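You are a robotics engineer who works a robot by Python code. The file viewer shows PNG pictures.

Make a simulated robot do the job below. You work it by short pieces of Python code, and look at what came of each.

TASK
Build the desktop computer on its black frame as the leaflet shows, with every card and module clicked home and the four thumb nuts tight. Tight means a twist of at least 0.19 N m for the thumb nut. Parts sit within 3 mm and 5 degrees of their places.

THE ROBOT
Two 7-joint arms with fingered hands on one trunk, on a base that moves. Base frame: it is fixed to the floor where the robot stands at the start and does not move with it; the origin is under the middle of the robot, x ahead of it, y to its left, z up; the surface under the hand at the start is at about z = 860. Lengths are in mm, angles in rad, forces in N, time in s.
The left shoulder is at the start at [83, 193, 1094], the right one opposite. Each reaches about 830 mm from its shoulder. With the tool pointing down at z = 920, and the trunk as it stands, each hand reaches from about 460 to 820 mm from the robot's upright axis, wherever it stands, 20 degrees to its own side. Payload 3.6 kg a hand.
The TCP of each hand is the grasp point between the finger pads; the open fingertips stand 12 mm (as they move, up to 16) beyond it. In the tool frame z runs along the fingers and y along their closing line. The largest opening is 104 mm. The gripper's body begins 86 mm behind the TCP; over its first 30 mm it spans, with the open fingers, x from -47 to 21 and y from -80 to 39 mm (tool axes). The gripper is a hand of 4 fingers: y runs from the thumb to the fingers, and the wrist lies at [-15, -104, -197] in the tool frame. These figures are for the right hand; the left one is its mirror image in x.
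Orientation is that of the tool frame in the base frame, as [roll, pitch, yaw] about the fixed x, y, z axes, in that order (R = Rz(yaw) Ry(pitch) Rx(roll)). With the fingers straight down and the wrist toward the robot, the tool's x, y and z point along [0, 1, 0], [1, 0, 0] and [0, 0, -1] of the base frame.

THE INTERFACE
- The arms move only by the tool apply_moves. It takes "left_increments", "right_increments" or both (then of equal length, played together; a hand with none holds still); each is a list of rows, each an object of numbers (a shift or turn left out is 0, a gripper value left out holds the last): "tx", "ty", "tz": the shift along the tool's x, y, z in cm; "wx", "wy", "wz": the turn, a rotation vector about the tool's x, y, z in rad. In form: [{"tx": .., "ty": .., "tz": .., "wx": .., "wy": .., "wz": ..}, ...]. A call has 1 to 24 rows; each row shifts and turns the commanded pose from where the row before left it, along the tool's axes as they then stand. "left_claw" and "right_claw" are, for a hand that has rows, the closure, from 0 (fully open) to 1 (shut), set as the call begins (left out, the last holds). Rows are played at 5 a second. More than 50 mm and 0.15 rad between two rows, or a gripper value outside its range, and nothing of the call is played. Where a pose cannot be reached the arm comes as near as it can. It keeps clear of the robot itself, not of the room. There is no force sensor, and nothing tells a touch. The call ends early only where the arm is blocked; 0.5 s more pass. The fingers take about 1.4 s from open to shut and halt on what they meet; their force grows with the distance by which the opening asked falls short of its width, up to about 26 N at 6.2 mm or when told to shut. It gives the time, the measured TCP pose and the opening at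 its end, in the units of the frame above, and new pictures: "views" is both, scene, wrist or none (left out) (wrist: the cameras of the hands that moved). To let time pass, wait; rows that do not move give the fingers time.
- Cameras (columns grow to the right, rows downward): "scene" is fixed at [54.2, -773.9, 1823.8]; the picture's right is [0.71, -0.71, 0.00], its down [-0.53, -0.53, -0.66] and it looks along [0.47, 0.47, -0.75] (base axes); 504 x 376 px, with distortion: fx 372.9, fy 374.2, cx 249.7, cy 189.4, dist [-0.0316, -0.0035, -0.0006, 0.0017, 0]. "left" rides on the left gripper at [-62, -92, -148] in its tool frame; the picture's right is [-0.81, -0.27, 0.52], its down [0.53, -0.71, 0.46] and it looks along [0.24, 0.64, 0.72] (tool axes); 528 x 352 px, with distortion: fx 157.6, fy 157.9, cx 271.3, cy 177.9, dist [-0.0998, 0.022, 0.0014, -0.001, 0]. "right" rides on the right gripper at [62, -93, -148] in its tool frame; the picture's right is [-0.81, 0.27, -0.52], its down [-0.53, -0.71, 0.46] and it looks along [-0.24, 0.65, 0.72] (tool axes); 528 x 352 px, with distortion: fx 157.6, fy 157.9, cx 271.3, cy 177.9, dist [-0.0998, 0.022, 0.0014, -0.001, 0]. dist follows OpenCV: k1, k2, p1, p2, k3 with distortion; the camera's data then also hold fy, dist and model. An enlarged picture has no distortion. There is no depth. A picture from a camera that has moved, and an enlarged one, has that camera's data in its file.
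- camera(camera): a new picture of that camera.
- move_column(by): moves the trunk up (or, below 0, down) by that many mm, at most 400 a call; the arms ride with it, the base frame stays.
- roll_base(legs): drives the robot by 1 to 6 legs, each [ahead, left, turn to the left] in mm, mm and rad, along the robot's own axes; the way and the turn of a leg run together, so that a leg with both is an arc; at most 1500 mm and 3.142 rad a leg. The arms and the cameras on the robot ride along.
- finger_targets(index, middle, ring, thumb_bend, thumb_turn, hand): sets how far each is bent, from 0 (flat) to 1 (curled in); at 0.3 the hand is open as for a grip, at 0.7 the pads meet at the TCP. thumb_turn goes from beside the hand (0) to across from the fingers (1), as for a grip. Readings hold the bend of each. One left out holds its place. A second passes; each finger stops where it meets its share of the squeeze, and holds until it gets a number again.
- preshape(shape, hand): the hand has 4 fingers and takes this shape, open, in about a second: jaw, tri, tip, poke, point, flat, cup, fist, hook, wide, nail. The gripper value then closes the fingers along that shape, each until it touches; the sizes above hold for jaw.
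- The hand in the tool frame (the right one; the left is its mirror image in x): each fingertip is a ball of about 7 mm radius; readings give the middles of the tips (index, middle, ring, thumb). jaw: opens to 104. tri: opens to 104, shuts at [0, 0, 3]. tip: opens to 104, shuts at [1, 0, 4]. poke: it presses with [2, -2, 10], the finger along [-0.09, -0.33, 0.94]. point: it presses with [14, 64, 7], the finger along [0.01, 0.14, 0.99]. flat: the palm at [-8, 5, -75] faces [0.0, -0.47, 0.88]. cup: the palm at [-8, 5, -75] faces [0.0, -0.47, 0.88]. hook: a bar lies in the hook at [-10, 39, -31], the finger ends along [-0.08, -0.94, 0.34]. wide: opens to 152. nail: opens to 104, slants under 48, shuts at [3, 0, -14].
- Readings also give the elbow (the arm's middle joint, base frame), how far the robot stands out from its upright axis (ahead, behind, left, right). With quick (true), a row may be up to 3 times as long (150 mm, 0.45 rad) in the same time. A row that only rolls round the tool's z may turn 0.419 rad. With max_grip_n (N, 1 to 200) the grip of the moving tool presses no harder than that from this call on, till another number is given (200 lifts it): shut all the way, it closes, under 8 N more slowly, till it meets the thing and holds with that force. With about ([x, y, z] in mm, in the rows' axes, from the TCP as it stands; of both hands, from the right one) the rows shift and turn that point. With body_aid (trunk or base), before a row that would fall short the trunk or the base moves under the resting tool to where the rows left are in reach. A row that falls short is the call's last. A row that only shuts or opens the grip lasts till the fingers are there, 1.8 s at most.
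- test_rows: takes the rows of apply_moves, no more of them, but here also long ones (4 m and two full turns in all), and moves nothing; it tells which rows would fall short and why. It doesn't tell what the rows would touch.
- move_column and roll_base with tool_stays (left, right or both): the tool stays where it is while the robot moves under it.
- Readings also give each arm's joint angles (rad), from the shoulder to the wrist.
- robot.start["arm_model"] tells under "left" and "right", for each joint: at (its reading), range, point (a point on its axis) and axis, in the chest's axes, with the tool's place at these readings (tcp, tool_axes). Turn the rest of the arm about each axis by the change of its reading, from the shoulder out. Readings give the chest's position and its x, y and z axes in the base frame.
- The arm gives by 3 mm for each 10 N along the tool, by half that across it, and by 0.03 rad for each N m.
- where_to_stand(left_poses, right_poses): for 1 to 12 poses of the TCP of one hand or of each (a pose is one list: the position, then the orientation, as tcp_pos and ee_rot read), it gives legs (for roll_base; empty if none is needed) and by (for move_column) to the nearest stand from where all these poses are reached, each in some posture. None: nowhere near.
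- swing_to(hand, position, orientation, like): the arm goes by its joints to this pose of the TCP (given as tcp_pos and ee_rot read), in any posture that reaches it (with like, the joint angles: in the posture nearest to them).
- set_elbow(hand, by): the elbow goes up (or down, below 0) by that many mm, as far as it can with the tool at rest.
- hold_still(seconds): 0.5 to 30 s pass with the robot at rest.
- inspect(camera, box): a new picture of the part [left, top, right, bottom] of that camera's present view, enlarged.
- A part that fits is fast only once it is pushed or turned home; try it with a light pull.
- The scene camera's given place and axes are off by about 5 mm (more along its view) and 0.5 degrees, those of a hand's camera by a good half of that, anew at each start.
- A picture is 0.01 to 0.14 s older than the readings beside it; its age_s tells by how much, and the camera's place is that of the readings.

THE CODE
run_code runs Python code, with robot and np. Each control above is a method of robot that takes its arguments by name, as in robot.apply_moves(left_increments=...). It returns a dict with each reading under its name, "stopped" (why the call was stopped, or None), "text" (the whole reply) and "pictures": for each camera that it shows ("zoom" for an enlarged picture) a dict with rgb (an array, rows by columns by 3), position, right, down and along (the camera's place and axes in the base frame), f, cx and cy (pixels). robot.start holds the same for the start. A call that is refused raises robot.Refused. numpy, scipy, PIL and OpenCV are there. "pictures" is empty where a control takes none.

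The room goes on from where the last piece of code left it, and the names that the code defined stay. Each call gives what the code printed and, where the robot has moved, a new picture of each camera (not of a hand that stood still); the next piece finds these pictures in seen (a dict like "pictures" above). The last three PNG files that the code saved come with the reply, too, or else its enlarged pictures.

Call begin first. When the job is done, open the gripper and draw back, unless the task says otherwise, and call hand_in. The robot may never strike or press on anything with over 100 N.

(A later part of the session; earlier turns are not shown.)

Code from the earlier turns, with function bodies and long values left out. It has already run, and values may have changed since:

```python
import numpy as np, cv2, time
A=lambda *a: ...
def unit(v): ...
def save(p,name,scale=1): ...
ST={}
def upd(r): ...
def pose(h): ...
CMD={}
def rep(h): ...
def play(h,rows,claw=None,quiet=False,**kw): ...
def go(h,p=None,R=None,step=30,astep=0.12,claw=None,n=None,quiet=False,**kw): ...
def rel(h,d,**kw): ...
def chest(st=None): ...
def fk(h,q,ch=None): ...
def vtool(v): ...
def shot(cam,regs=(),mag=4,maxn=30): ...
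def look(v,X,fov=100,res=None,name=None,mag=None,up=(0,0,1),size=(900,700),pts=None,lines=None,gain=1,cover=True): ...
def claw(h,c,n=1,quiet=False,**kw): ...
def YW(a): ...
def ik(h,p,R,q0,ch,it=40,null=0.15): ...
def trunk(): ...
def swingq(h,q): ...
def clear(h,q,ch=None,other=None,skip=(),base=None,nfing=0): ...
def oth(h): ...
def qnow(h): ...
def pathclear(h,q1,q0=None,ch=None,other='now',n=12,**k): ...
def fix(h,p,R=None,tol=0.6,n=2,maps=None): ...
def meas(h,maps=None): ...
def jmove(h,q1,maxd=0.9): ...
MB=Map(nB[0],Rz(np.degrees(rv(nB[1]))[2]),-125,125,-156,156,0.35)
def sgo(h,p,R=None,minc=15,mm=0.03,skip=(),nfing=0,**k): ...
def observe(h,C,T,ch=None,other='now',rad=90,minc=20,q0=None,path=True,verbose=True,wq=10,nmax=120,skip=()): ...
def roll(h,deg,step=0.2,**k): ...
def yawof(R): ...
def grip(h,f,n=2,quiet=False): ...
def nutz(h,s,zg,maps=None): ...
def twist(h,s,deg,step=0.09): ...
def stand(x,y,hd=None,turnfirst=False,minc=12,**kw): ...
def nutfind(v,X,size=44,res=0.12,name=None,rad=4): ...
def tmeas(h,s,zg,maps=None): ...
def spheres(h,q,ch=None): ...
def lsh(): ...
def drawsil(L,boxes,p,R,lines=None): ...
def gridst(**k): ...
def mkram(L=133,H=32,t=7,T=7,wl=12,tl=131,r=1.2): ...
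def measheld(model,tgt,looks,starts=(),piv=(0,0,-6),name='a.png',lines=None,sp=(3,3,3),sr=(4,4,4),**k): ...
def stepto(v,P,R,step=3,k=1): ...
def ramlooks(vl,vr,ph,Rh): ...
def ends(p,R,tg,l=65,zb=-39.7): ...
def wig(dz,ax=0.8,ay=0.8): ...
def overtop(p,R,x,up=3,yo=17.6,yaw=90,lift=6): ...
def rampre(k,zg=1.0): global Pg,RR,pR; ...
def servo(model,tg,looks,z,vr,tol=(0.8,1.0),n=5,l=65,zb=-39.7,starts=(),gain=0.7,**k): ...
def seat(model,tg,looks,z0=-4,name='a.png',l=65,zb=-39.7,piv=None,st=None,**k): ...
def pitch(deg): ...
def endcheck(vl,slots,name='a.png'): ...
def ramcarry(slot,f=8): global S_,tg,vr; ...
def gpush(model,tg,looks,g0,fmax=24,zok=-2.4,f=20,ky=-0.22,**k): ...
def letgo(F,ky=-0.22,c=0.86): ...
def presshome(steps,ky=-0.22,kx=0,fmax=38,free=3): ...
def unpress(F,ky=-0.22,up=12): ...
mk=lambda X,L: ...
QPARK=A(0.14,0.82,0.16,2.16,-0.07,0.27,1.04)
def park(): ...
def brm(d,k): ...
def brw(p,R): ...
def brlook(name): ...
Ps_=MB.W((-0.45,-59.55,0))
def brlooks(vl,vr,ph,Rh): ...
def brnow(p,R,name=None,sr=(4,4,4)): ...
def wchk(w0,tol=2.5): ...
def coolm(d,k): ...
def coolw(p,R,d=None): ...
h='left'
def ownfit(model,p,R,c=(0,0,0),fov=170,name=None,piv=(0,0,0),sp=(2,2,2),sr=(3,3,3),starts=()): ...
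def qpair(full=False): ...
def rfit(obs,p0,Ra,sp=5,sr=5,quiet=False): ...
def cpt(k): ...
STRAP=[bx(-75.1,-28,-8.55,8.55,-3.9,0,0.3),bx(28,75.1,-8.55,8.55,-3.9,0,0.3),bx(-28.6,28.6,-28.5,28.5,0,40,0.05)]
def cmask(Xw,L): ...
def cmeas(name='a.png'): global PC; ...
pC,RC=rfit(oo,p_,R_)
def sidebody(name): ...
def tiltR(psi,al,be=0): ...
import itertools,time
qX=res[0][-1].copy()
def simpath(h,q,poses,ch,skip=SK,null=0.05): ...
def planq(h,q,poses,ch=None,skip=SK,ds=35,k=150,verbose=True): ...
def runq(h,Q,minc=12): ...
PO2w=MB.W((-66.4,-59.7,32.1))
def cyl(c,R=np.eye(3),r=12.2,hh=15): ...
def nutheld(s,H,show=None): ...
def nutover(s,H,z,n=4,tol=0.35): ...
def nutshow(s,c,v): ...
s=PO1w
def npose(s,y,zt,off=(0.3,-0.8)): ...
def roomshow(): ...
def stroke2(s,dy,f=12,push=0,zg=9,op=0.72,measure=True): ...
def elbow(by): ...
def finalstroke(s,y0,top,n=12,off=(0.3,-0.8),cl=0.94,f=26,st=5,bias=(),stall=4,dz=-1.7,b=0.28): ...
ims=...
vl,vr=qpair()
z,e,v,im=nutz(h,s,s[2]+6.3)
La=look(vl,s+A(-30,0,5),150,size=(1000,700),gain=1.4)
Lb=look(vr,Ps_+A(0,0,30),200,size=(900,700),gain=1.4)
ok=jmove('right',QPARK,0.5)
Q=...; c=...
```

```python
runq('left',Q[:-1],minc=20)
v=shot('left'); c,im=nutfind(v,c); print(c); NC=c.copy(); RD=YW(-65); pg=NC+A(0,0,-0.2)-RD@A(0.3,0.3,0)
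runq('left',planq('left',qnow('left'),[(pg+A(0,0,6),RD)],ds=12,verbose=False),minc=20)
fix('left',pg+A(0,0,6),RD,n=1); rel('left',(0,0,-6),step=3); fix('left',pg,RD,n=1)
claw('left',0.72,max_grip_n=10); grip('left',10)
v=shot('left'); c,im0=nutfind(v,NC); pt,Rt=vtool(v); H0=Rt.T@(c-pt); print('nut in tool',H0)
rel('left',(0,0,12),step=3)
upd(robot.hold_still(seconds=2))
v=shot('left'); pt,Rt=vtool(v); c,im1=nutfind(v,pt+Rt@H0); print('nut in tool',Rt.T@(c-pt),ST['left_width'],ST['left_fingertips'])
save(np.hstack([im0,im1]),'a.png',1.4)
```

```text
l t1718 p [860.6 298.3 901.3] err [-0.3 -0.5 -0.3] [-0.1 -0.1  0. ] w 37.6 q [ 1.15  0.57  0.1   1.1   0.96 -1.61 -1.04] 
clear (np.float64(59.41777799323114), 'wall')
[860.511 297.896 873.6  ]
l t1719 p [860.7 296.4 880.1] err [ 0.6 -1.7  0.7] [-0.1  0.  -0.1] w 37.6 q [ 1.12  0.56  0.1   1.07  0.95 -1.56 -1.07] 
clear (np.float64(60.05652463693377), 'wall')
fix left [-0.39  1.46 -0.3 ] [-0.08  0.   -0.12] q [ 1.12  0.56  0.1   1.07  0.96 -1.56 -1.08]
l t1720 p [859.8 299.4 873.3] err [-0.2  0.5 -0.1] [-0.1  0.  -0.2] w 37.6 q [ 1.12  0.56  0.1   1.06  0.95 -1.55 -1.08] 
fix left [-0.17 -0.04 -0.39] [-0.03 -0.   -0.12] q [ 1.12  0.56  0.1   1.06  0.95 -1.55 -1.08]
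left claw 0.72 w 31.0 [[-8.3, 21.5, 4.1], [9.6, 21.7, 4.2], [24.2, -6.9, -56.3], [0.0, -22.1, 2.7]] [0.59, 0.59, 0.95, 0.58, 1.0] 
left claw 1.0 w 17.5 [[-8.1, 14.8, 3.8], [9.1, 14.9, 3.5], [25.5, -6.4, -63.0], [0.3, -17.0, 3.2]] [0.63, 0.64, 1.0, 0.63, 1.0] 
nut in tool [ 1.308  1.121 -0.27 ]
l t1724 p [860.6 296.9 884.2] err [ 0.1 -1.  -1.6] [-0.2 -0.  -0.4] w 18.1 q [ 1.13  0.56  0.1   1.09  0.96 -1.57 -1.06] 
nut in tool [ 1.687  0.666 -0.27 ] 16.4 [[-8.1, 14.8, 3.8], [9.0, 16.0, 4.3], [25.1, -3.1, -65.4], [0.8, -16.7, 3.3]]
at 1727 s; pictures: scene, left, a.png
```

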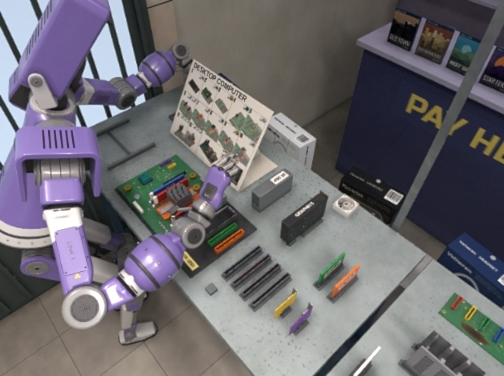

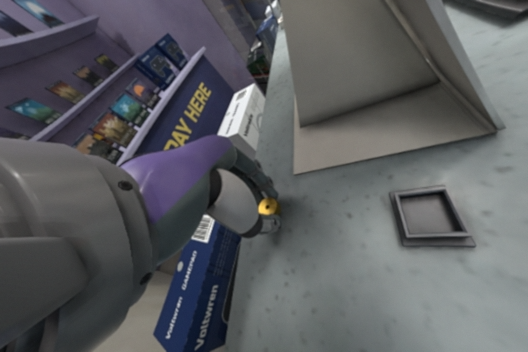

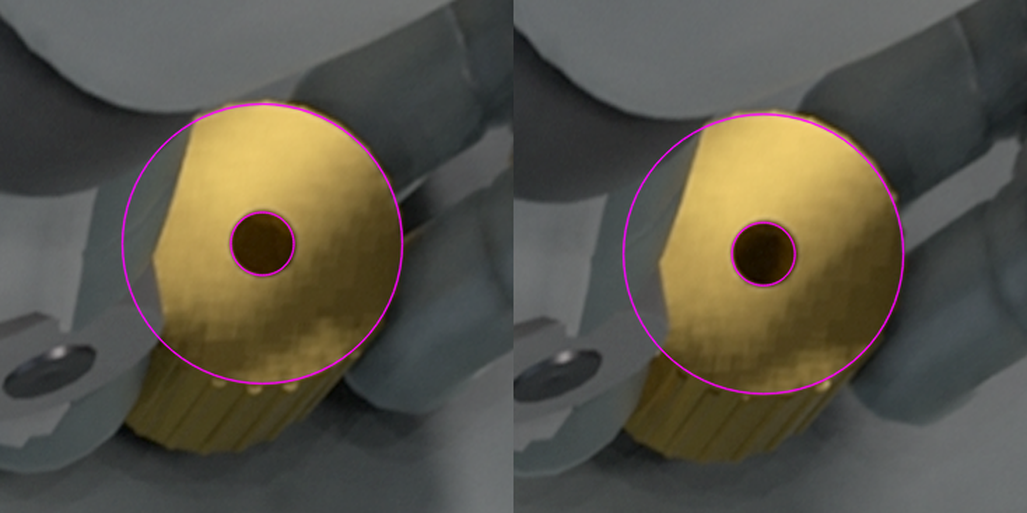

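```python
pX,RX=fk('left',qX)[:2]
runq('left',planq('left',qnow('left'),[(NC+A(0,0,30),RD),(pX,RX)],ds=25,verbose=False),minc=20); wchk(16.8,2)
swingq('left',qX)
stand(80,177,-22); stand(-50,180,-22); wchk(16.8,2)
stand(-115,-10,-22); wchk(16.8,2)
q,m,_=ik('left',A(420,60,1000),YW(-90),A(1.55,0.8,-1.03,1.53,1.66,-1.25,-0.7),chest()); print(q,m,pathclear('left',q))
jmove('left',q,0.5); wchk(16.6,2)
stand(-115,-10,-12); wchk(16.6,2)
s=PO2w
oS=[spheres('left',ik('left',p,YW(y),qnow('left'),chest())[0]) for p,y in ((s+A(0,0,70),-90),(s+A(0,0,8),-65),(s+A(0,0,8),-130))]
o=observe('right',MB.W((-250,-130,85)),s,other=oS,minc=22)
o2=observe('right',MB.W((-200,-220,95)),s,other=oS,minc=22)
```

```text
l t1730 p [828.4 323.7 959.4] err [ 0.3 -0.6  0.4] [ 0.3 -0.1  0.1] w 17.8 q [ 1.    0.64  0.21  1.5   0.94 -1.7  -0.65] 
clear (np.float64(38.533767908950324), 'wall')
l t1731 p [829.7 324.5 960.6] err [ 1.  -0.  -0.5] [0.2 0.  0. ] w 17.3 q [ 1.01  0.63  0.22  1.49  0.93 -1.71 -0.65] 
base [ 85.    174.7   -22.288] t 1732.1 out [591.0, 260.0, 527.0, 524.0] 
base [-53.5   183.5   -22.403] t 1733.7 out [592.0, 260.0, 527.0, 524.0] 
base [-113.6    -16.3    -22.517] t 1736.4 out [592.0, 260.0, 527.0, 524.0] 
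[ 1.49   1.239 -0.96   1.773  1.889 -1.254 -0.805] 0.7400410784579081 (np.float64(70.2936835604829), 'low')
l t1738 p [ 527.3   82.  1022.1] err [-0.7  1.2 -0.8] [0.  0.  0.2] w 17.9 q [ 1.16  0.84 -0.17  1.6   1.25 -1.56 -0.7 ] 
l t1739 p [ 482.6   50.9 1024.4] err [ 0.   0.5 -1.8] [0.1 0.2 0.2] w 17.4 q [ 1.31  1.02 -0.53  1.69  1.56 -1.43 -0.74] 
l t1740 p [422.7  59.6 997.8] err [ 0.9 -0.7 -0.5] [-0.1  0.3  0.1] w 17.3 q [ 1.48  1.24 -0.96  1.77  1.89 -1.25 -0.81] 
base [-113.2     -4.     -12.204] t 1741.8 out [518.0, 260.0, 550.0, 524.0] 
1679 cands
sc6 q [ 0.21  0.13 -0.26  2.05  0.73  0.2  -0.25] tcp [ 362. -188.  992.] z [ 0.95  0.22 -0.21] cam [ 187. -132.  965.] clr 26 body path 26 body m0.47
sc10 q [ 0.22  0.14 -0.28  2.25 -0.48 -0.31  0.3 ] tcp [ 356. -202.  991.] z [ 0.88 -0.16 -0.45] cam [ 187. -132.  965.] clr 26 body path 26 body m0.26
sc26 q [ 0.29  0.31 -0.37  2.31 -0.48 -0.37  0.38] tcp [ 352. -182. 1012.] z [ 0.9  -0.09 -0.42] cam [ 176. -134.  977.] clr 26 other path 26 other m0.21
2484 cands
sc-3 q [ 0.7   0.75 -0.55  2.01  0.22 -0.01  0.13] tcp [ 410. -201. 1018.] z [ 0.9   0.19 -0.4 ] cam [ 231. -225.  975.] clr 42 other path 42 other m0.51
sc-3 q [ 0.69  0.72 -0.53  2.09  0.07 -0.36  0.08] tcp [ 415. -229.  997.] z [ 0.86 -0.09 -0.5 ] cam [ 231. -225.  975.] clr 46 other path 46 other m0.42
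sc-3 q [ 0.53  0.53 -0.3   2.07  0.34 -0.3  -0.18] tcp [ 414. -245. 1000.] z [ 0.88 -0.04 -0.48] cam [ 231. -225.  975.] clr 52 low path 52 low m0.44
at 1742 s; pictures: scene, right, left
```

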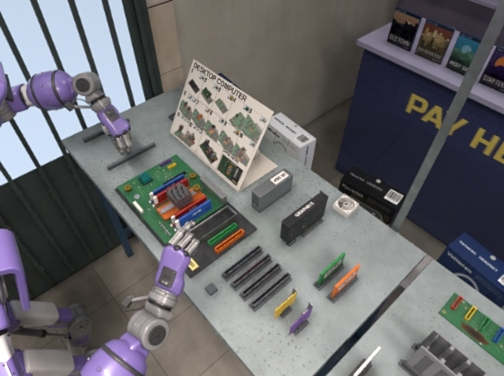

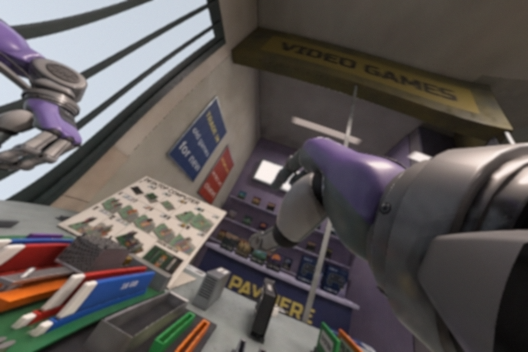

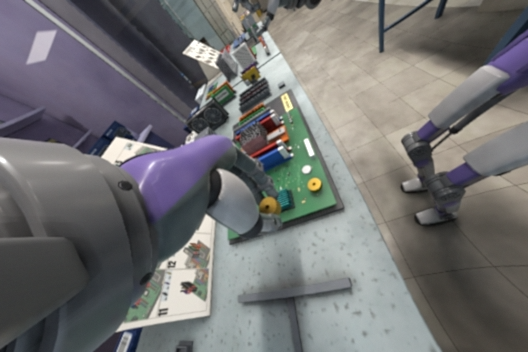

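```python
jmove('right',o[0][1],0.6); wchk(17,2)
RN=YW(-100)
sgo('left',s+A(0,0,75),RN,step=20,skip=('low',)); wchk(17,2)
sgo('left',s+A(0,0,28)-RN@A(1.5,0.6,0),RN,step=8,skip=('low','cool2','ramL','ramR','io'),minc=8); wchk(17,2)
c,v,im=nutheld(s,H0); nutshow(s,c,v)
```

```text
r t1743 p [ 331.5 -290.7 1017. ] err [ 0.7 -1.7 -0. ] [0.2 0.  0.2] w 64.6 q [ 0.17  0.53 -0.07  2.1   0.55  0.24  0.2 ] 
r t1745 p [ 362.3 -187.8  991.2] err [ 0.8  0.1 -0.2] [ 0.1 -0.2 -0.2] w 64.6 q [ 0.21  0.12 -0.25  2.04  0.64  0.19 -0.17] 
l t1748 p [374.6 -73.  987.1] err [0.  0.6 0.2] [-0.3  0.   0.1] w 16.8 q [ 1.62  0.6  -1.09  1.65  1.66 -1.32 -0.66] 
l t1749 p [374.3 -72.4 940.5] err [1.  0.2 0.6] [-0.3  0.   0.1] w 15.9 q [ 1.56  0.61 -1.14  1.64  1.63 -1.23 -0.72] 
nut-post [-0.26 -0.74 28.84] give [ 0.21 -0.9   0.56] in tool [ 1.    0.56 -0.27] w 15.9
at 1749 s; pictures: scene, right, left, a.png
```

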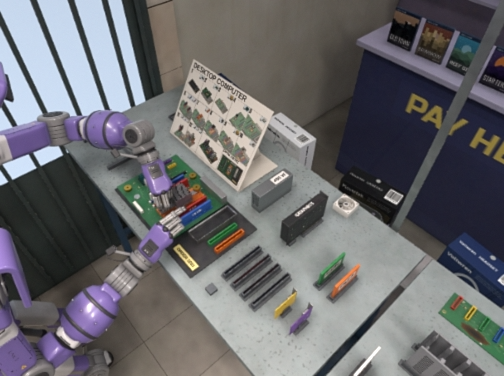

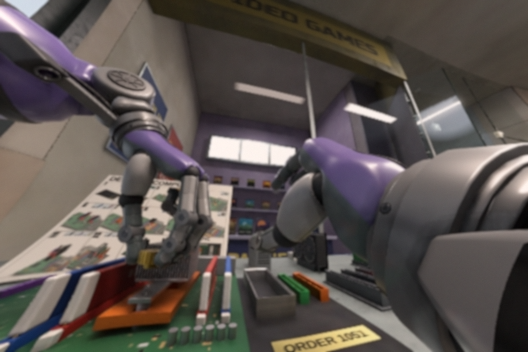

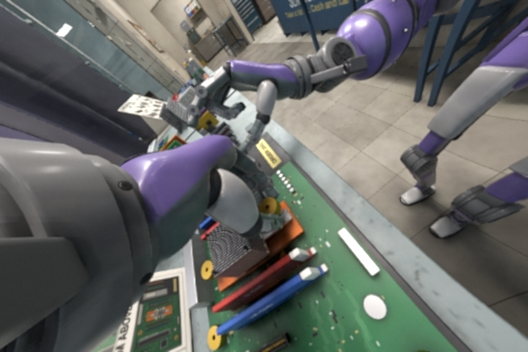

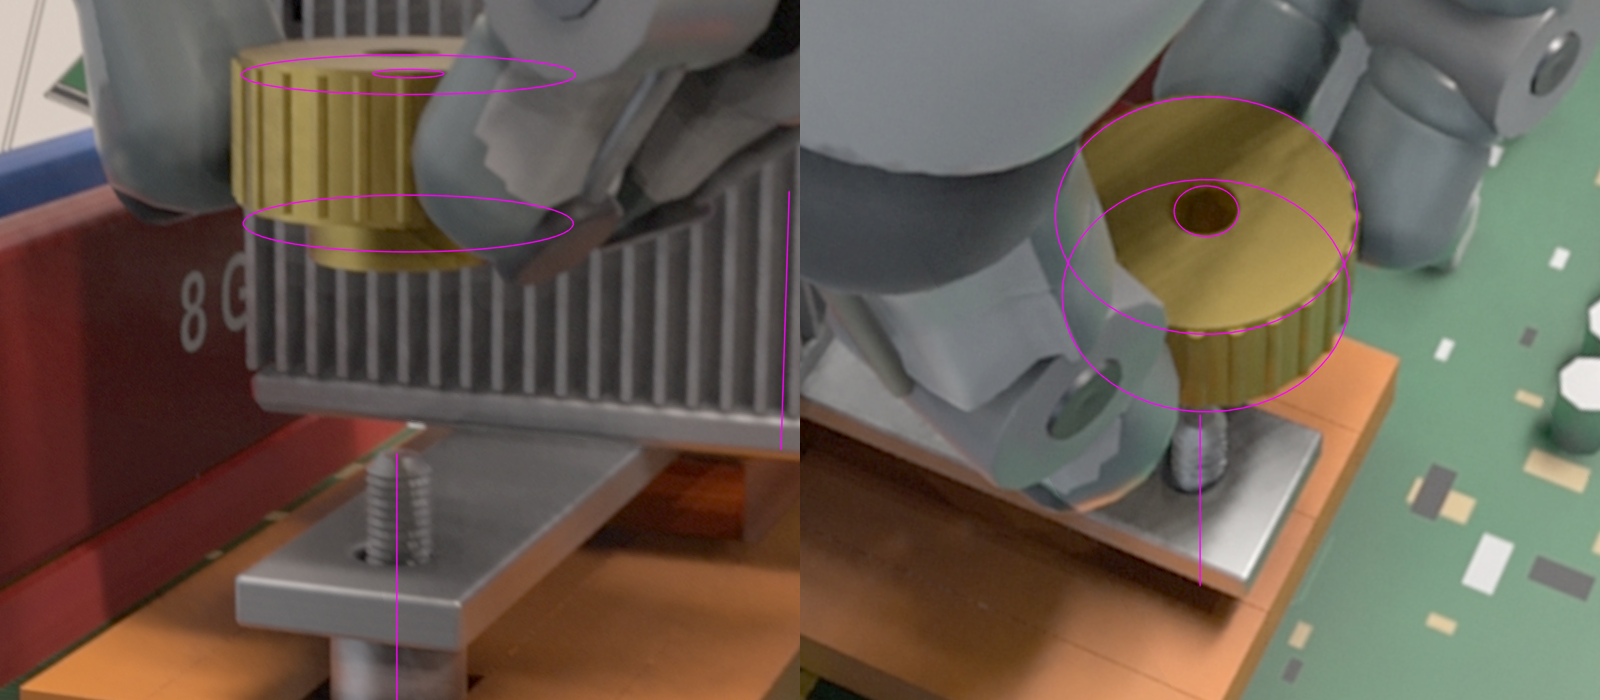

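```python
pt,Rt=vtool(v); d=unit(v.P[0]-c); c2=c+d/d[2]*1.5; H1=Rt.T@(c2-pt); print(H1,c2-s)
c,v,im=nutover(s,H1,17,n=4); c,v,im=nutheld(s,H1); nutshow(s,c,v)
```

```text
[ 0.332 -0.41  -1.776] [-0.689  0.366 30.34 ]
nut-post [-0.66  0.35 30.35] give [ 0.22 -0.89  0.57] in tool [ 0.37 -0.39 -1.78] w 15.9
nut-post [-0.02  0.18 15.83] give [ 0.44 -0.47 -0.6 ] in tool [ 0.18 -0.1  -1.78] w 17.3
nut-post [-0.08  0.39 17.82] give [ 0.26 -0.4   0.45] in tool [ 0.22 -0.4  -1.78] w 15.8
nut-post [ 0.06 -0.87 16.69] give [ 0.33 -1.34 -0.02] in tool [ 0.22 -0.4  -1.78] w 15.6
nut-post [-0.57  0.76 17.48] give [-0.24 -0.42  0.52] in tool [ 0.22 -0.41 -1.78] w 15.6
at 1752 s; pictures: scene, left, a.png
```

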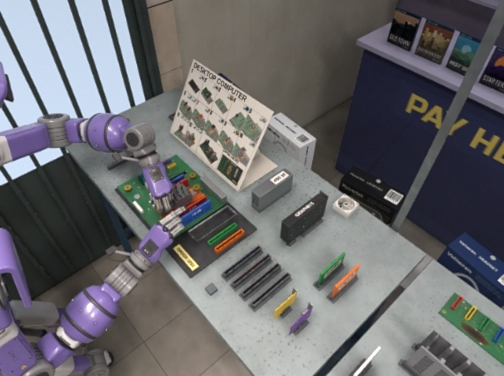

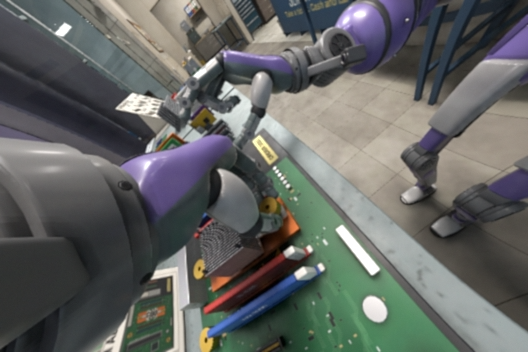

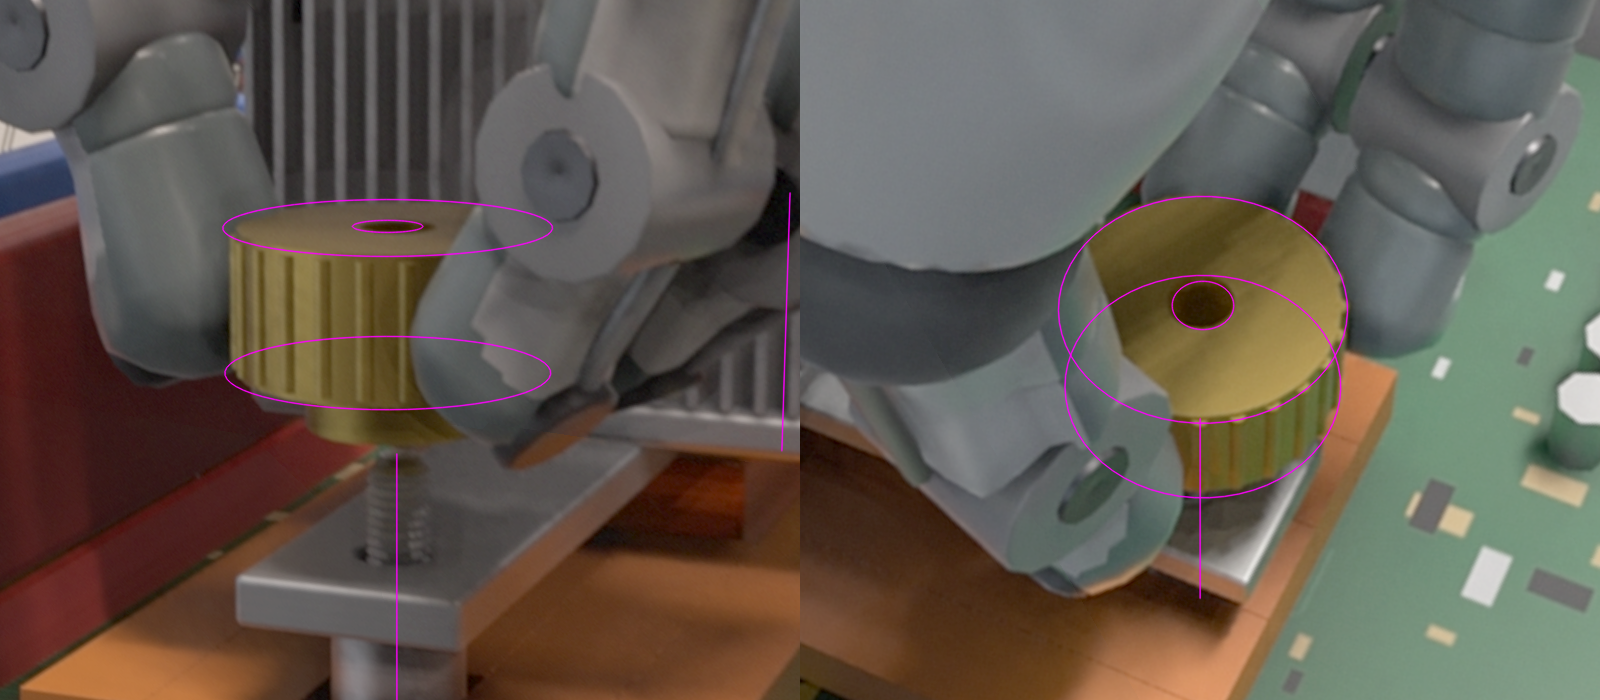

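```python
for dz in (1.5,2,2,2,1.5,1):
    e=(s-c)*[1,1,0]
    rel(h,e*0.4+A(0,0,-dz),step=1.2,quiet=True); c,v,im=nutheld(s,H1)
    if (vtool(v)[0]-CMD[h][0])[2]>1.5: print('resists'); break
nutshow(s,c,v)
```

```text
nut-post [ 0.76 -0.01 15.82] give [ 0.34 -0.44  0.37] in tool [ 0.83 -0.09 -1.77] w 16.4
nut-post [ 0.22 -0.65 14.07] give [ 0.03 -1.06  0.62] in tool [ 0.91 -0.08 -1.77] w 17.9
nut-post [-0.51  0.21 11.12] give [-0.52 -0.57 -0.33] in tool [ 0.8  -0.17 -1.77] w 18.2
nut-post [-0.3   0.44  9.72] give [-0.46 -0.4   0.26] in tool [ 0.71 -0.3  -1.77] w 18.2
nut-post [-0.2   0.17  9.32] give [-0.49 -0.27  1.36] in tool [ 0.77 -0.09 -1.77] w 18.1
nut-post [ 0.02 -0.27  8.79] give [-0.57 -0.37  1.84] in tool [ 1.03  0.12 -1.78] w 18.5
resists
at 1757 s; pictures: scene, left, a.png
```

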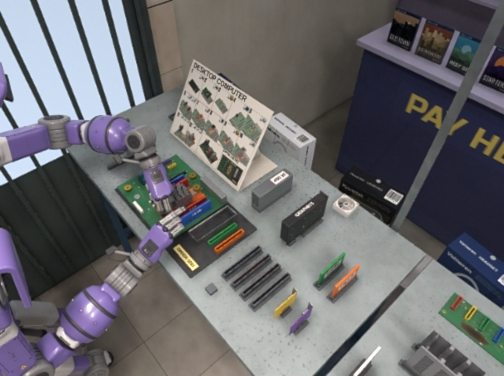

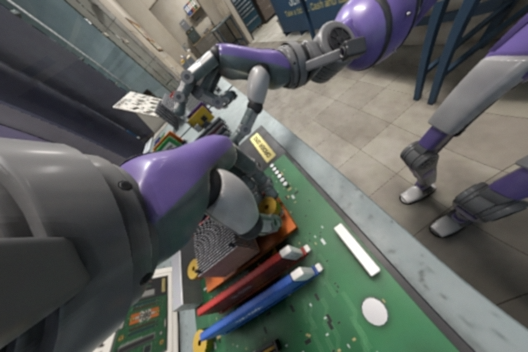

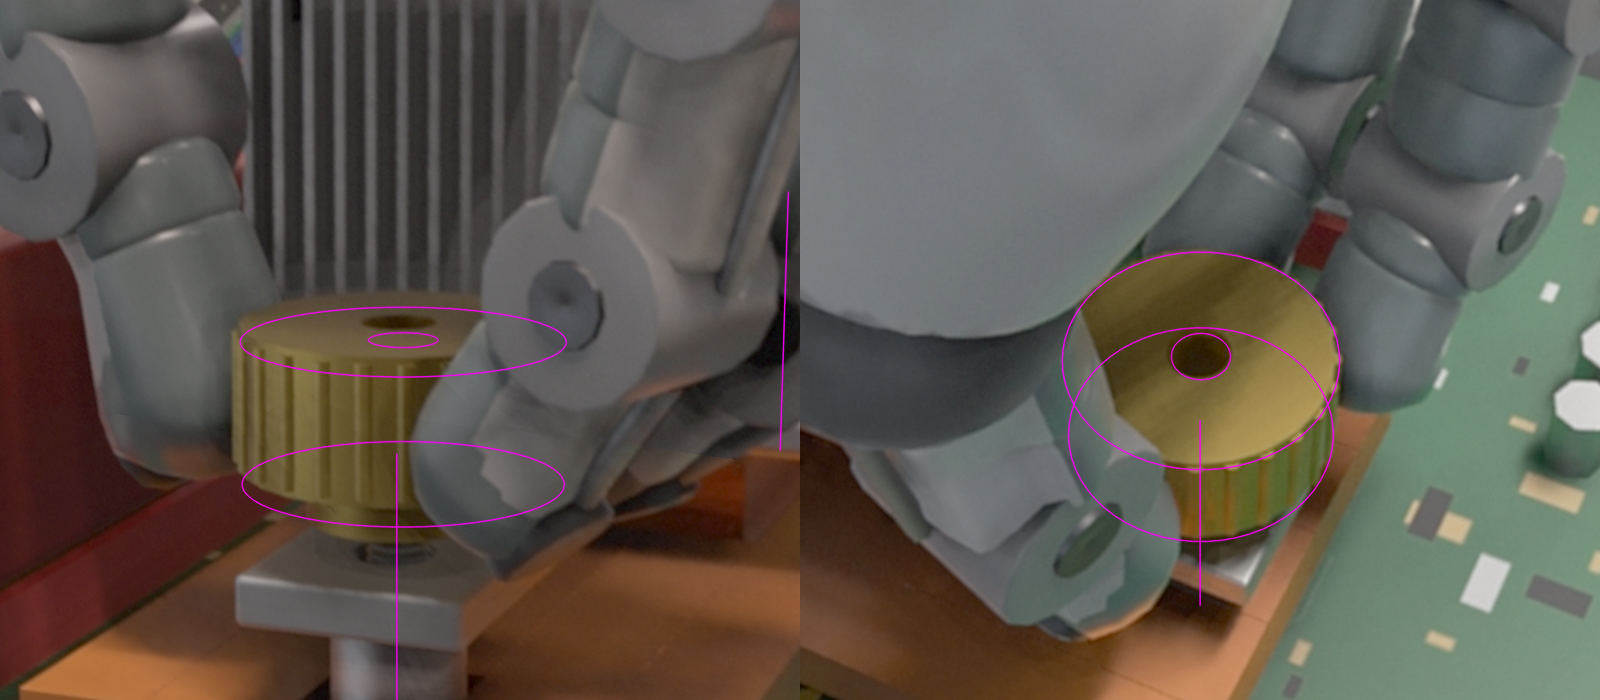

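```python
twist(h,s,-25,0.12); claw(h,0.73,quiet=True)
p,R=npose(s,-125,8.8); go(h,p,R,quiet=True); fix(h,p,R,maps=[MB],n=1)
z,e,v,im=nutz(h,s,s[2]+9.5); print(z-s[2],e)
def roomim():
    v=shot(h); vl=shot(oth(h)); vs=shot('scene')
    return np.hstack([look(vl,s+A(10,0,25),130,size=(640,560),gain=1.5).im,look(v,s+A(25,0,25),130,size=(640,560),gain=1.5).im,look(vs,s+A(20,0,25),130,size=(640,560),gain=1.5).im])
i1=roomim(); roll(h,38,0.15); i2=roomim(); save(np.vstack([i1,i2]),'a.png'); rep(h)
```

```text
fix left [-0.55 -0.17  0.45] [ 0.39 -0.04  0.02] q [ 1.58  0.46 -1.15  1.37  1.76 -1.48 -1.22]
9.306579653175163 0.1305782629764485
l t1762 p [375.3 -73.4 922.3] err [1.  0.2 1.7] [-0.2 -0.1  0.3] w 27.9 q [ 1.52  0.66 -1.18  1.73  1.47 -1.11 -0.44]
at 1762 s; pictures: scene, left, a.png
```

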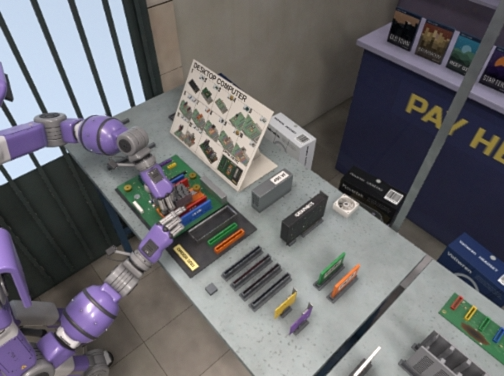

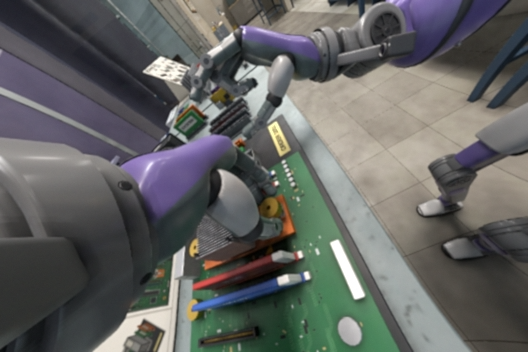

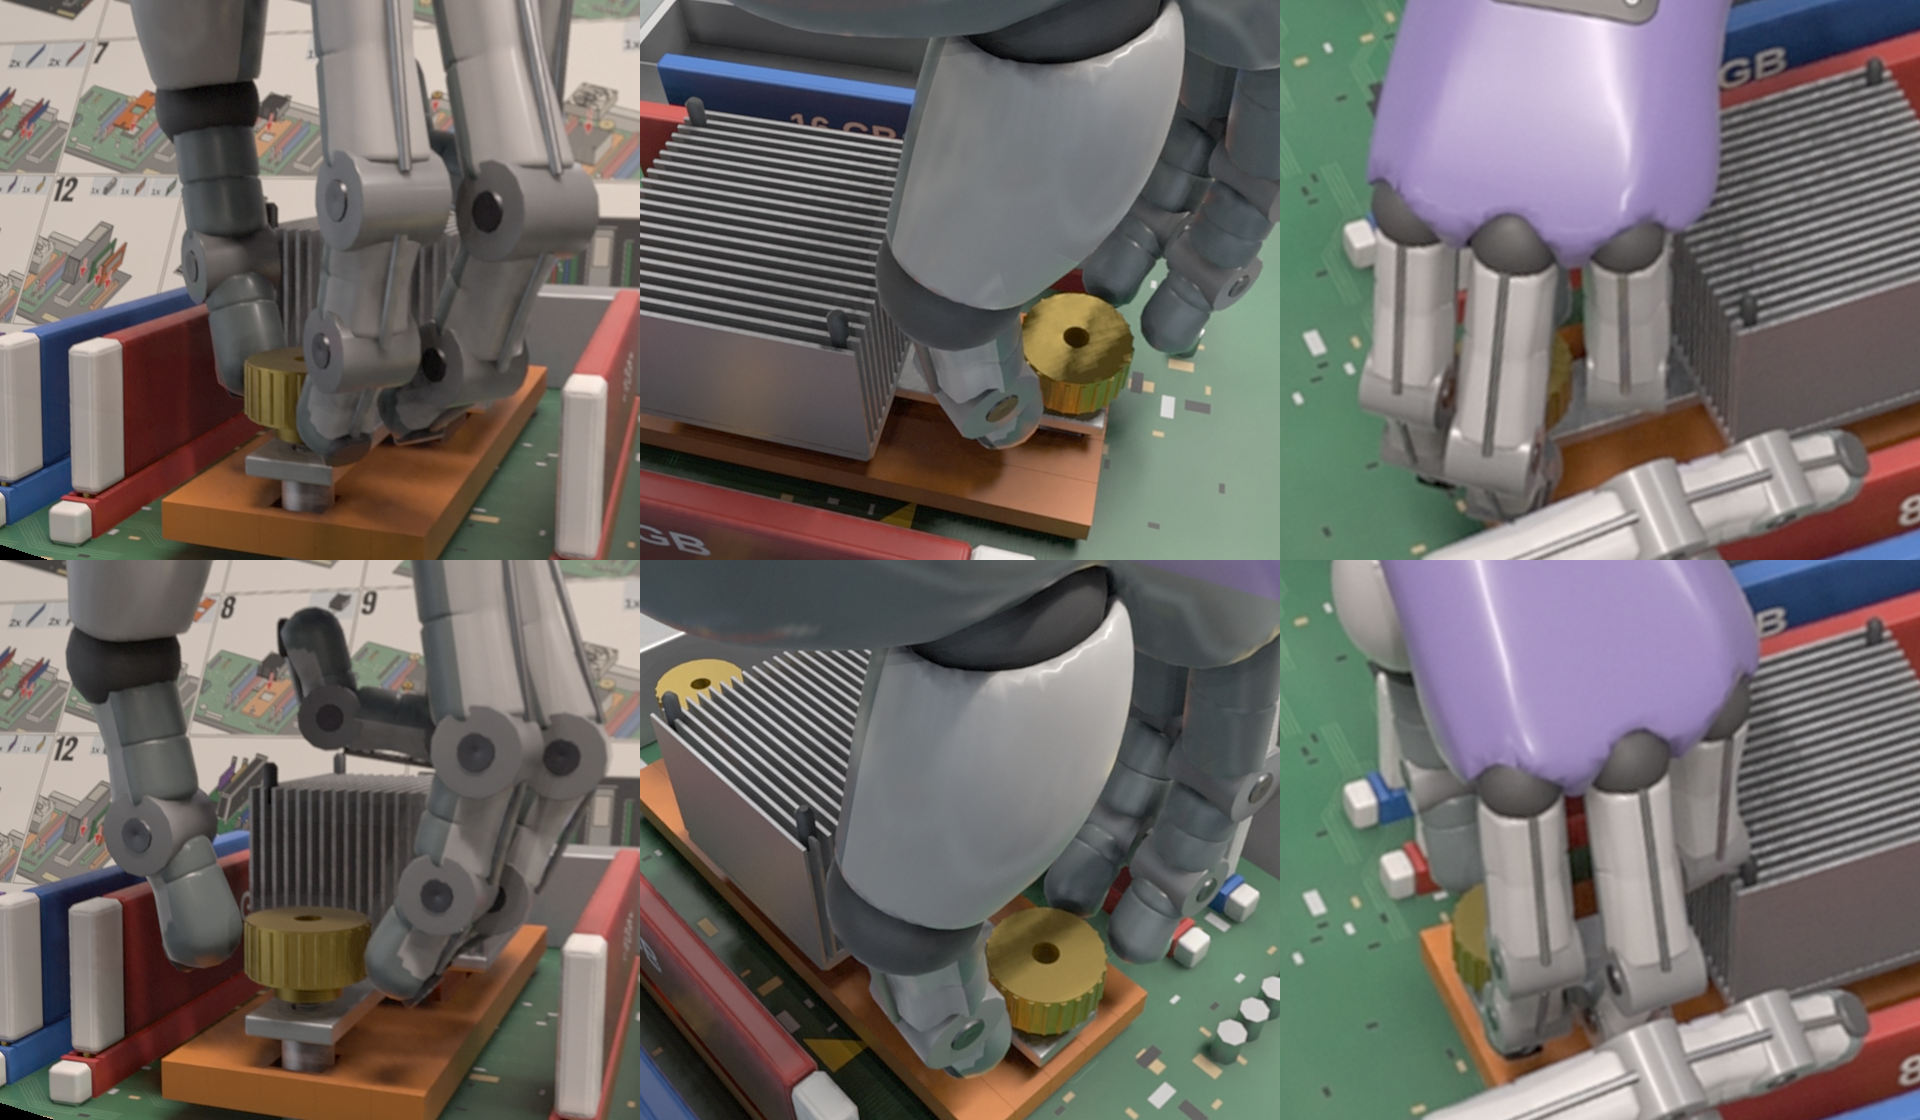

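```python
roll(h,-6,0.15); p,R=npose(s,-93,8.6); fix(h,p,R,maps=[MB],n=2)
t0=time.time()
for i in range(10):
    stroke2(s,38,push=1.0 if i<5 else 0,zg=9,op=0.73,measure=(i%3==0))
print(time.time()-t0,qnow(h).round(2)); save(roomim(),'a.png')
```

```text
fix left [ 0.42 -0.18 -1.13] [ 0.16 -0.04  0.02] q [ 1.52  0.63 -1.17  1.67  1.54 -1.15 -0.59]
t1767 top 9.34 e0.07 tool [-0.8 -0.9  7.2] yawerr 0.01 w 14.9 15.4 [[-8, 13, 5], [10, 12, 3], [0, -18, 2]]
t1786 top 9.14 e0.12 tool [-0.5 -1.2  7.4] yawerr 0.33 w 15.9 16.0 [[-8, 14, 4], [9, 13, 3], [0, -18, 3]]
t1804 top 8.90 e0.14 tool [-0.7 -1.7  7.7] yawerr 0.12 w 16.3 15.6 [[-9, 13, 3], [9, 12, 4], [-2, -19, 3]]
t1821 top 8.75 e0.11 tool [-0.7 -1.4  7.8] yawerr 0.10 w 16.0 15.6 [[-10, 14, 3], [10, 14, 3], [-1, -19, 3]]
189.34395146369934 [ 1.57  0.64 -1.24  1.66  1.58 -1.11 -0.6 ]
at 1823 s; pictures: scene, left, a.png
```

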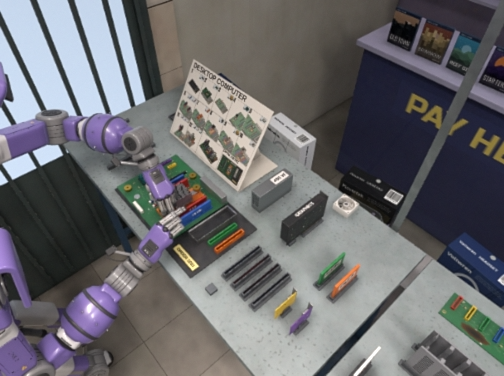

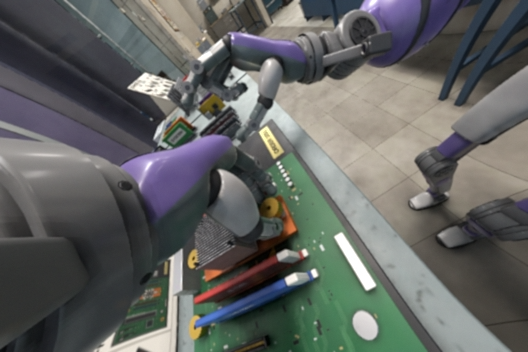

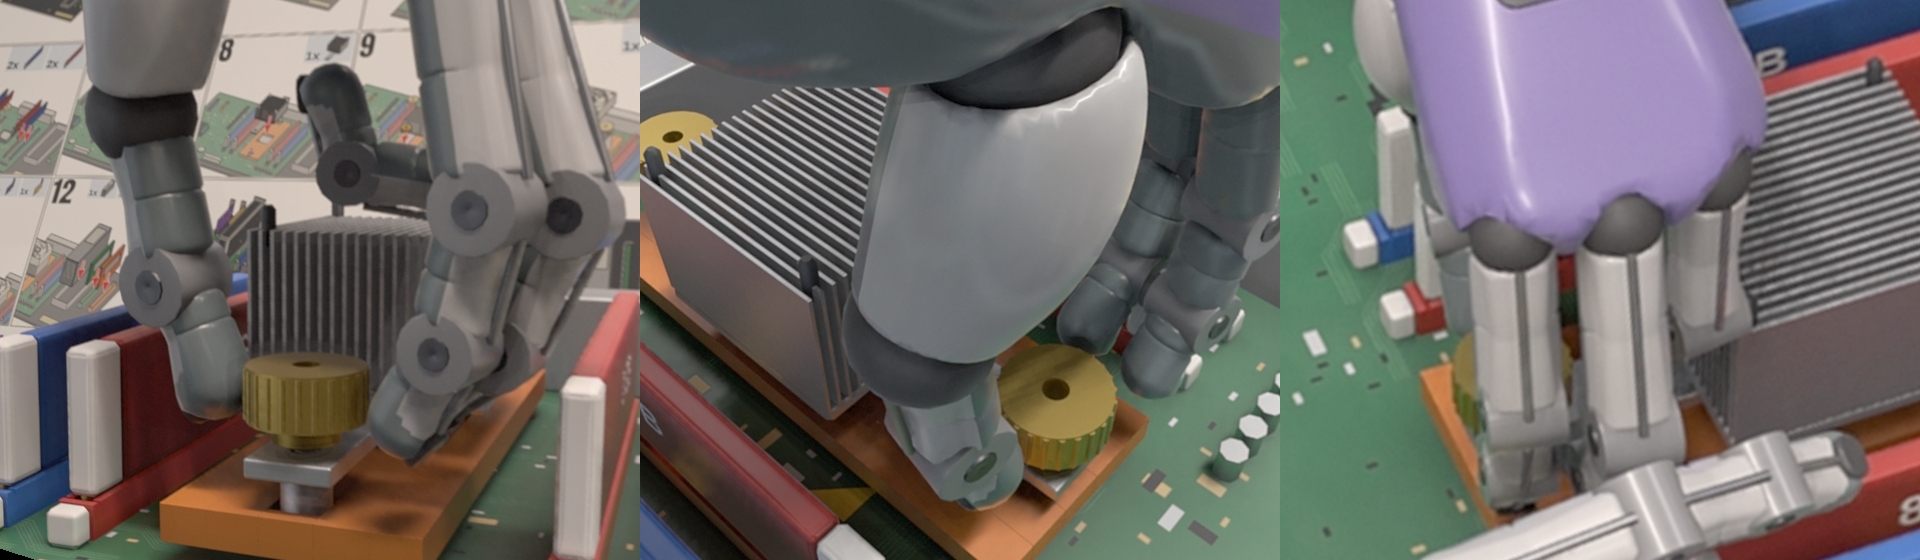

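```python
def qstroke(s,dy,f=12,op=0.73,zg=None):
    n=int(np.ceil(np.radians(dy)/0.2)); play(h,[{}]+[{'wz':float(np.radians(dy)/n)}]*n,claw=1.0,quiet=True,max_grip_n=f); z=None
    if zg is not None:
        z,e,v,im=nutz(h,s,s[2]+zg); p,R=vtool(v); z=z-s[2]
        print('t%.0f'%ST['clock'],'top %.2f'%z,'e%.2f'%e,'tool',(p-s).round(1),'yawerr %.2f'%(yawof(R)-yawof(CMD[h][1])),'w',ST[h+'_width'],A(ST[h+'_fingertips'])[[0,1,3]].round(0).astype(int).tolist())
    if ST[h+'_fingertips'][3][2]<0: print('thumb slid')
    n=int(np.ceil(np.radians(dy)/0.35)); play(h,[{}]+[{'wz':float(-np.radians(dy)/n)}]*n,claw=op,quiet=True); return z
t0=time.time()
rel(h,(0.3,0.6,-0.3),quiet=True)
for i in range(16):
    z=qstroke(s,38,zg=(8.6-0.07*i) if i%4==3 else None)
print(time.time()-t0,qnow(h).round(2),yawof(CMD[h][1])); save(roomim(),'a.png')
```

```text
t1838 top 8.44 e0.12 tool [-0.1 -0.2  7.2] yawerr 0.19 w 19.2 [[-9, 14, 4], [10, 14, 3], [-1, -18, 3]]
t1852 top 8.23 e0.08 tool [-0.3 -0.5  7.1] yawerr 0.05 w 18.4 [[-9, 14, 3], [8, 14, 3], [-2, -18, 3]]
t1868 top 7.90 e0.10 tool [-0.3 -0.5  7.1] yawerr 0.00 w 19.9 [[-9, 14, 4], [9, 14, 4], [-1, -18, 2]]
t1884 top 7.62 e0.10 tool [-0.4 -1.3  7.8] yawerr 0.07 w 15.9 [[-8, 13, 3], [9, 13, 4], [-1, -19, 2]]
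212.05159640312195 [ 1.67  0.67 -1.38  1.67  1.66 -1.02 -0.6 ] -93.20259026212709
at 1886 s; pictures: scene, a.png
```

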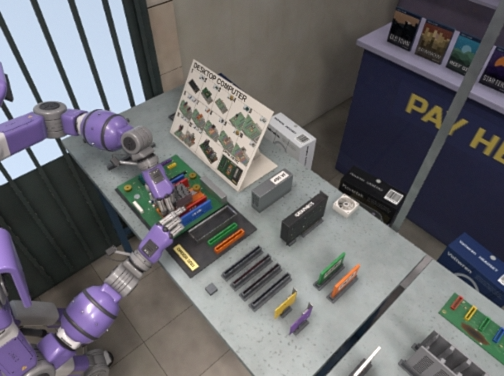

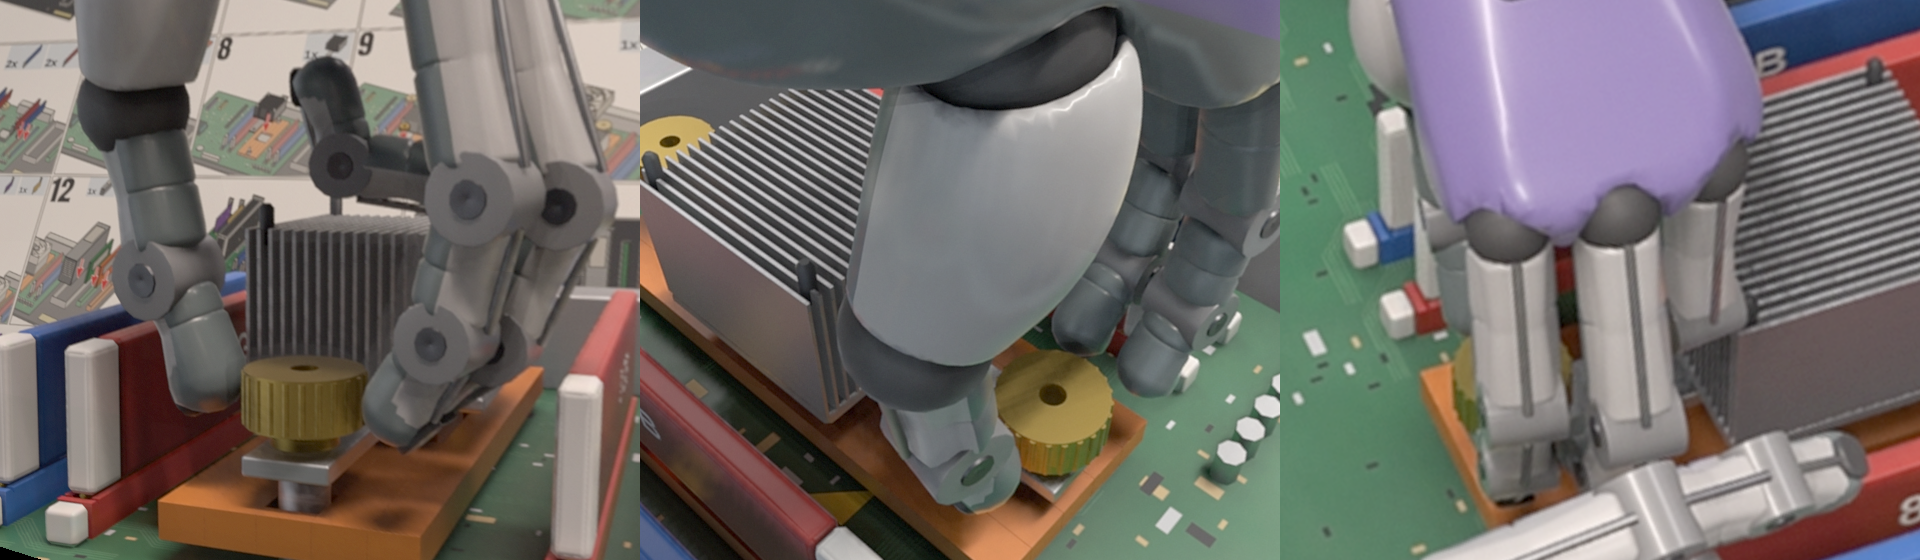

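```python
rel(h,(0,0.3,-1.3),quiet=True); t0=time.time()
for i in range(16):
    z=qstroke(s,38,zg=(7.5-0.07*i) if i%4==3 else None)
    if i==8: rel(h,(0,0,-0.5),quiet=True)
print(time.time()-t0,qnow(h).round(2),yawof(CMD[h][1])); save(roomim(),'a.png')
```

```text
t1900 top 7.33 e0.06 tool [0.1 0.3 6.1] yawerr 0.15 w 17.6 [[-9, 15, 5], [10, 15, 3], [-1, -17, 3]]
t1916 top 7.07 e0.07 tool [0.5 0.4 6.1] yawerr 0.19 w 17.3 [[-9, 15, 2], [10, 15, 4], [-1, -17, 3]]
t1934 top 6.87 e0.03 tool [-0.5 -0.1  5. ] yawerr 0.37 w 19.2 [[-9, 13, 3], [9, 14, 3], [-1, -18, 3]]
t1950 top 6.56 e0.06 tool [-0.4  0.3  5.1] yawerr 0.34 w 16.3 [[-9, 14, 4], [10, 14, 3], [0, -17, 2]]
205.47970533370972 [ 1.76  0.68 -1.52  1.66  1.73 -0.93 -0.62] -93.20259026212707
at 1952 s; pictures: scene, a.png
```

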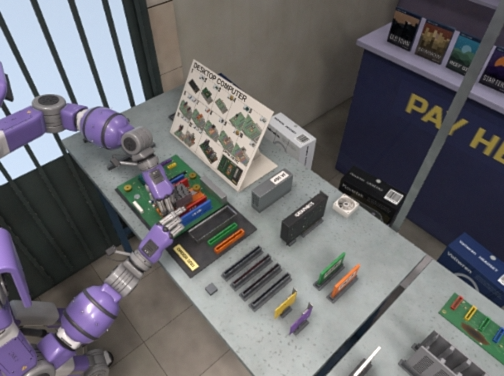

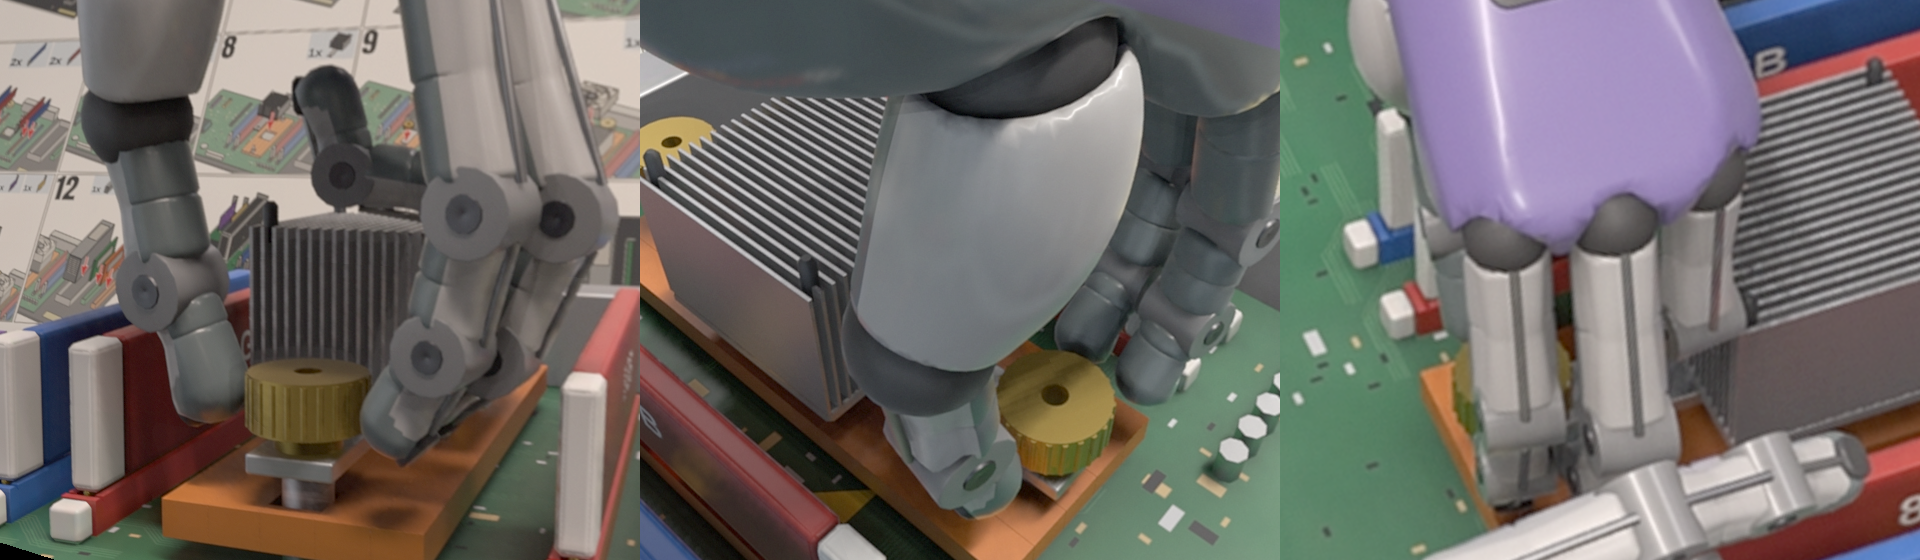

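```python
def fstroke(s,y0,top,n=8,off=(1.0,-0.8),cl=0.94,f=26,st=5,dz=-1.4,b=0.2,unw=0,op=0.73):
    p,R=npose(s,y0,top+dz,off); d=y0-yawof(CMD[h][1])
    if abs(d)>1: roll(h,d,0.25)
    for i in range(2):
        pm=meas(h,[MB])[0]
        if np.linalg.norm(p-pm)<0.6: break
        go(h,CMD[h][0]+p-pm,R,quiet=True)
    claw(h,cl,max_grip_n=f,quiet=True); claw(h,cl,n=2,quiet=True); zg=s[2]+top
    ph,ye,d,im,cc=tmeas(h,s,zg); D=[];Y=[];ims=[im]; out='w%.0f '%ST[h+'_width']
    for k in range(n):
        roll(h,-st,0.14); ph2,ye,d,im,cc=tmeas(h,s,zg); dp=(ph-ph2+(7.5-st/2))%15-(7.5-st/2); ph=ph2; D.append(dp); Y.append(ye-b); ims.append(im); t=A(ST[h+'_fingertips'])
        out+='| %.1f g%.2f x%.1f th%.0f '%(dp,ye-b,d[0],t[3,0])
        if np.isnan(dp) or t[3,2]<0.2 or t[3,0]>4.5 or np.hypot(*d[:2])>4.2: out+='STOP'; break
    print(out,'\n   sum %.1f of %.0f, give last3 %.2f'%(sum(D),st*len(D),np.mean(Y[-3:])))
    u=max(unw,-131-yawof(CMD[h][1]))
    if u>0.5: roll(h,u,0.2)
    claw(h,op,quiet=True)
    return D,Y,ims
elbow(-70)
for k in range(4):
    D,Y,ims=fstroke(s,-92,6.4,n=5,st=7.6)
    if sum(D)<27: break
save(np.vstack([np.clip(i*1.5,0,255) for i in ims]),'a.png',1.3)
```

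```text
elbow [252.5, 274.9, 1076.9] [ 1.47  0.61 -1.11  1.66  1.51 -1.19 -0.61] 
w16 | 5.9 g0.06 x-1.7 th-3 | 8.1 g-0.07 x-2.2 th-1 | 9.5 g0.35 x-2.3 th-1 | 6.9 g0.18 x-2.6 th-0 | 8.8 g0.28 x-2.7 th-0  
   sum 39.3 of 38, give last3 0.27
w18 | 1.4 g0.27 x-1.4 th-3 | 4.9 g0.10 x-1.9 th-1 | 9.3 g-0.03 x-1.7 th-1 | 8.2 g0.36 x-2.0 th-1 | 10.2 g0.20 x-2.1 th0  
   sum 33.9 of 38, give last3 0.18
w17 | 6.6 g0.15 x-0.3 th-1 | 6.9 g0.11 x-0.2 th-1 | 7.7 g0.17 x-0.5 th-1 | 10.0 g0.23 x-0.5 th-1 | 7.6 g0.09 x-0.8 th-0  
   sum 38.8 of 38, give last3 0.16
w14 | 2.1 g0.13 x0.0 th-1 | 7.4 g0.10 x0.2 th-2 | 5.2 g-0.11 x-0.2 th-1 | 7.9 g0.24 x-0.6 th-1 | 9.0 g-0.04 x-1.0 th0  
   sum 31.7 of 38, give last3 0.03
at 1993 s; pictures: scene, left, a.png
```

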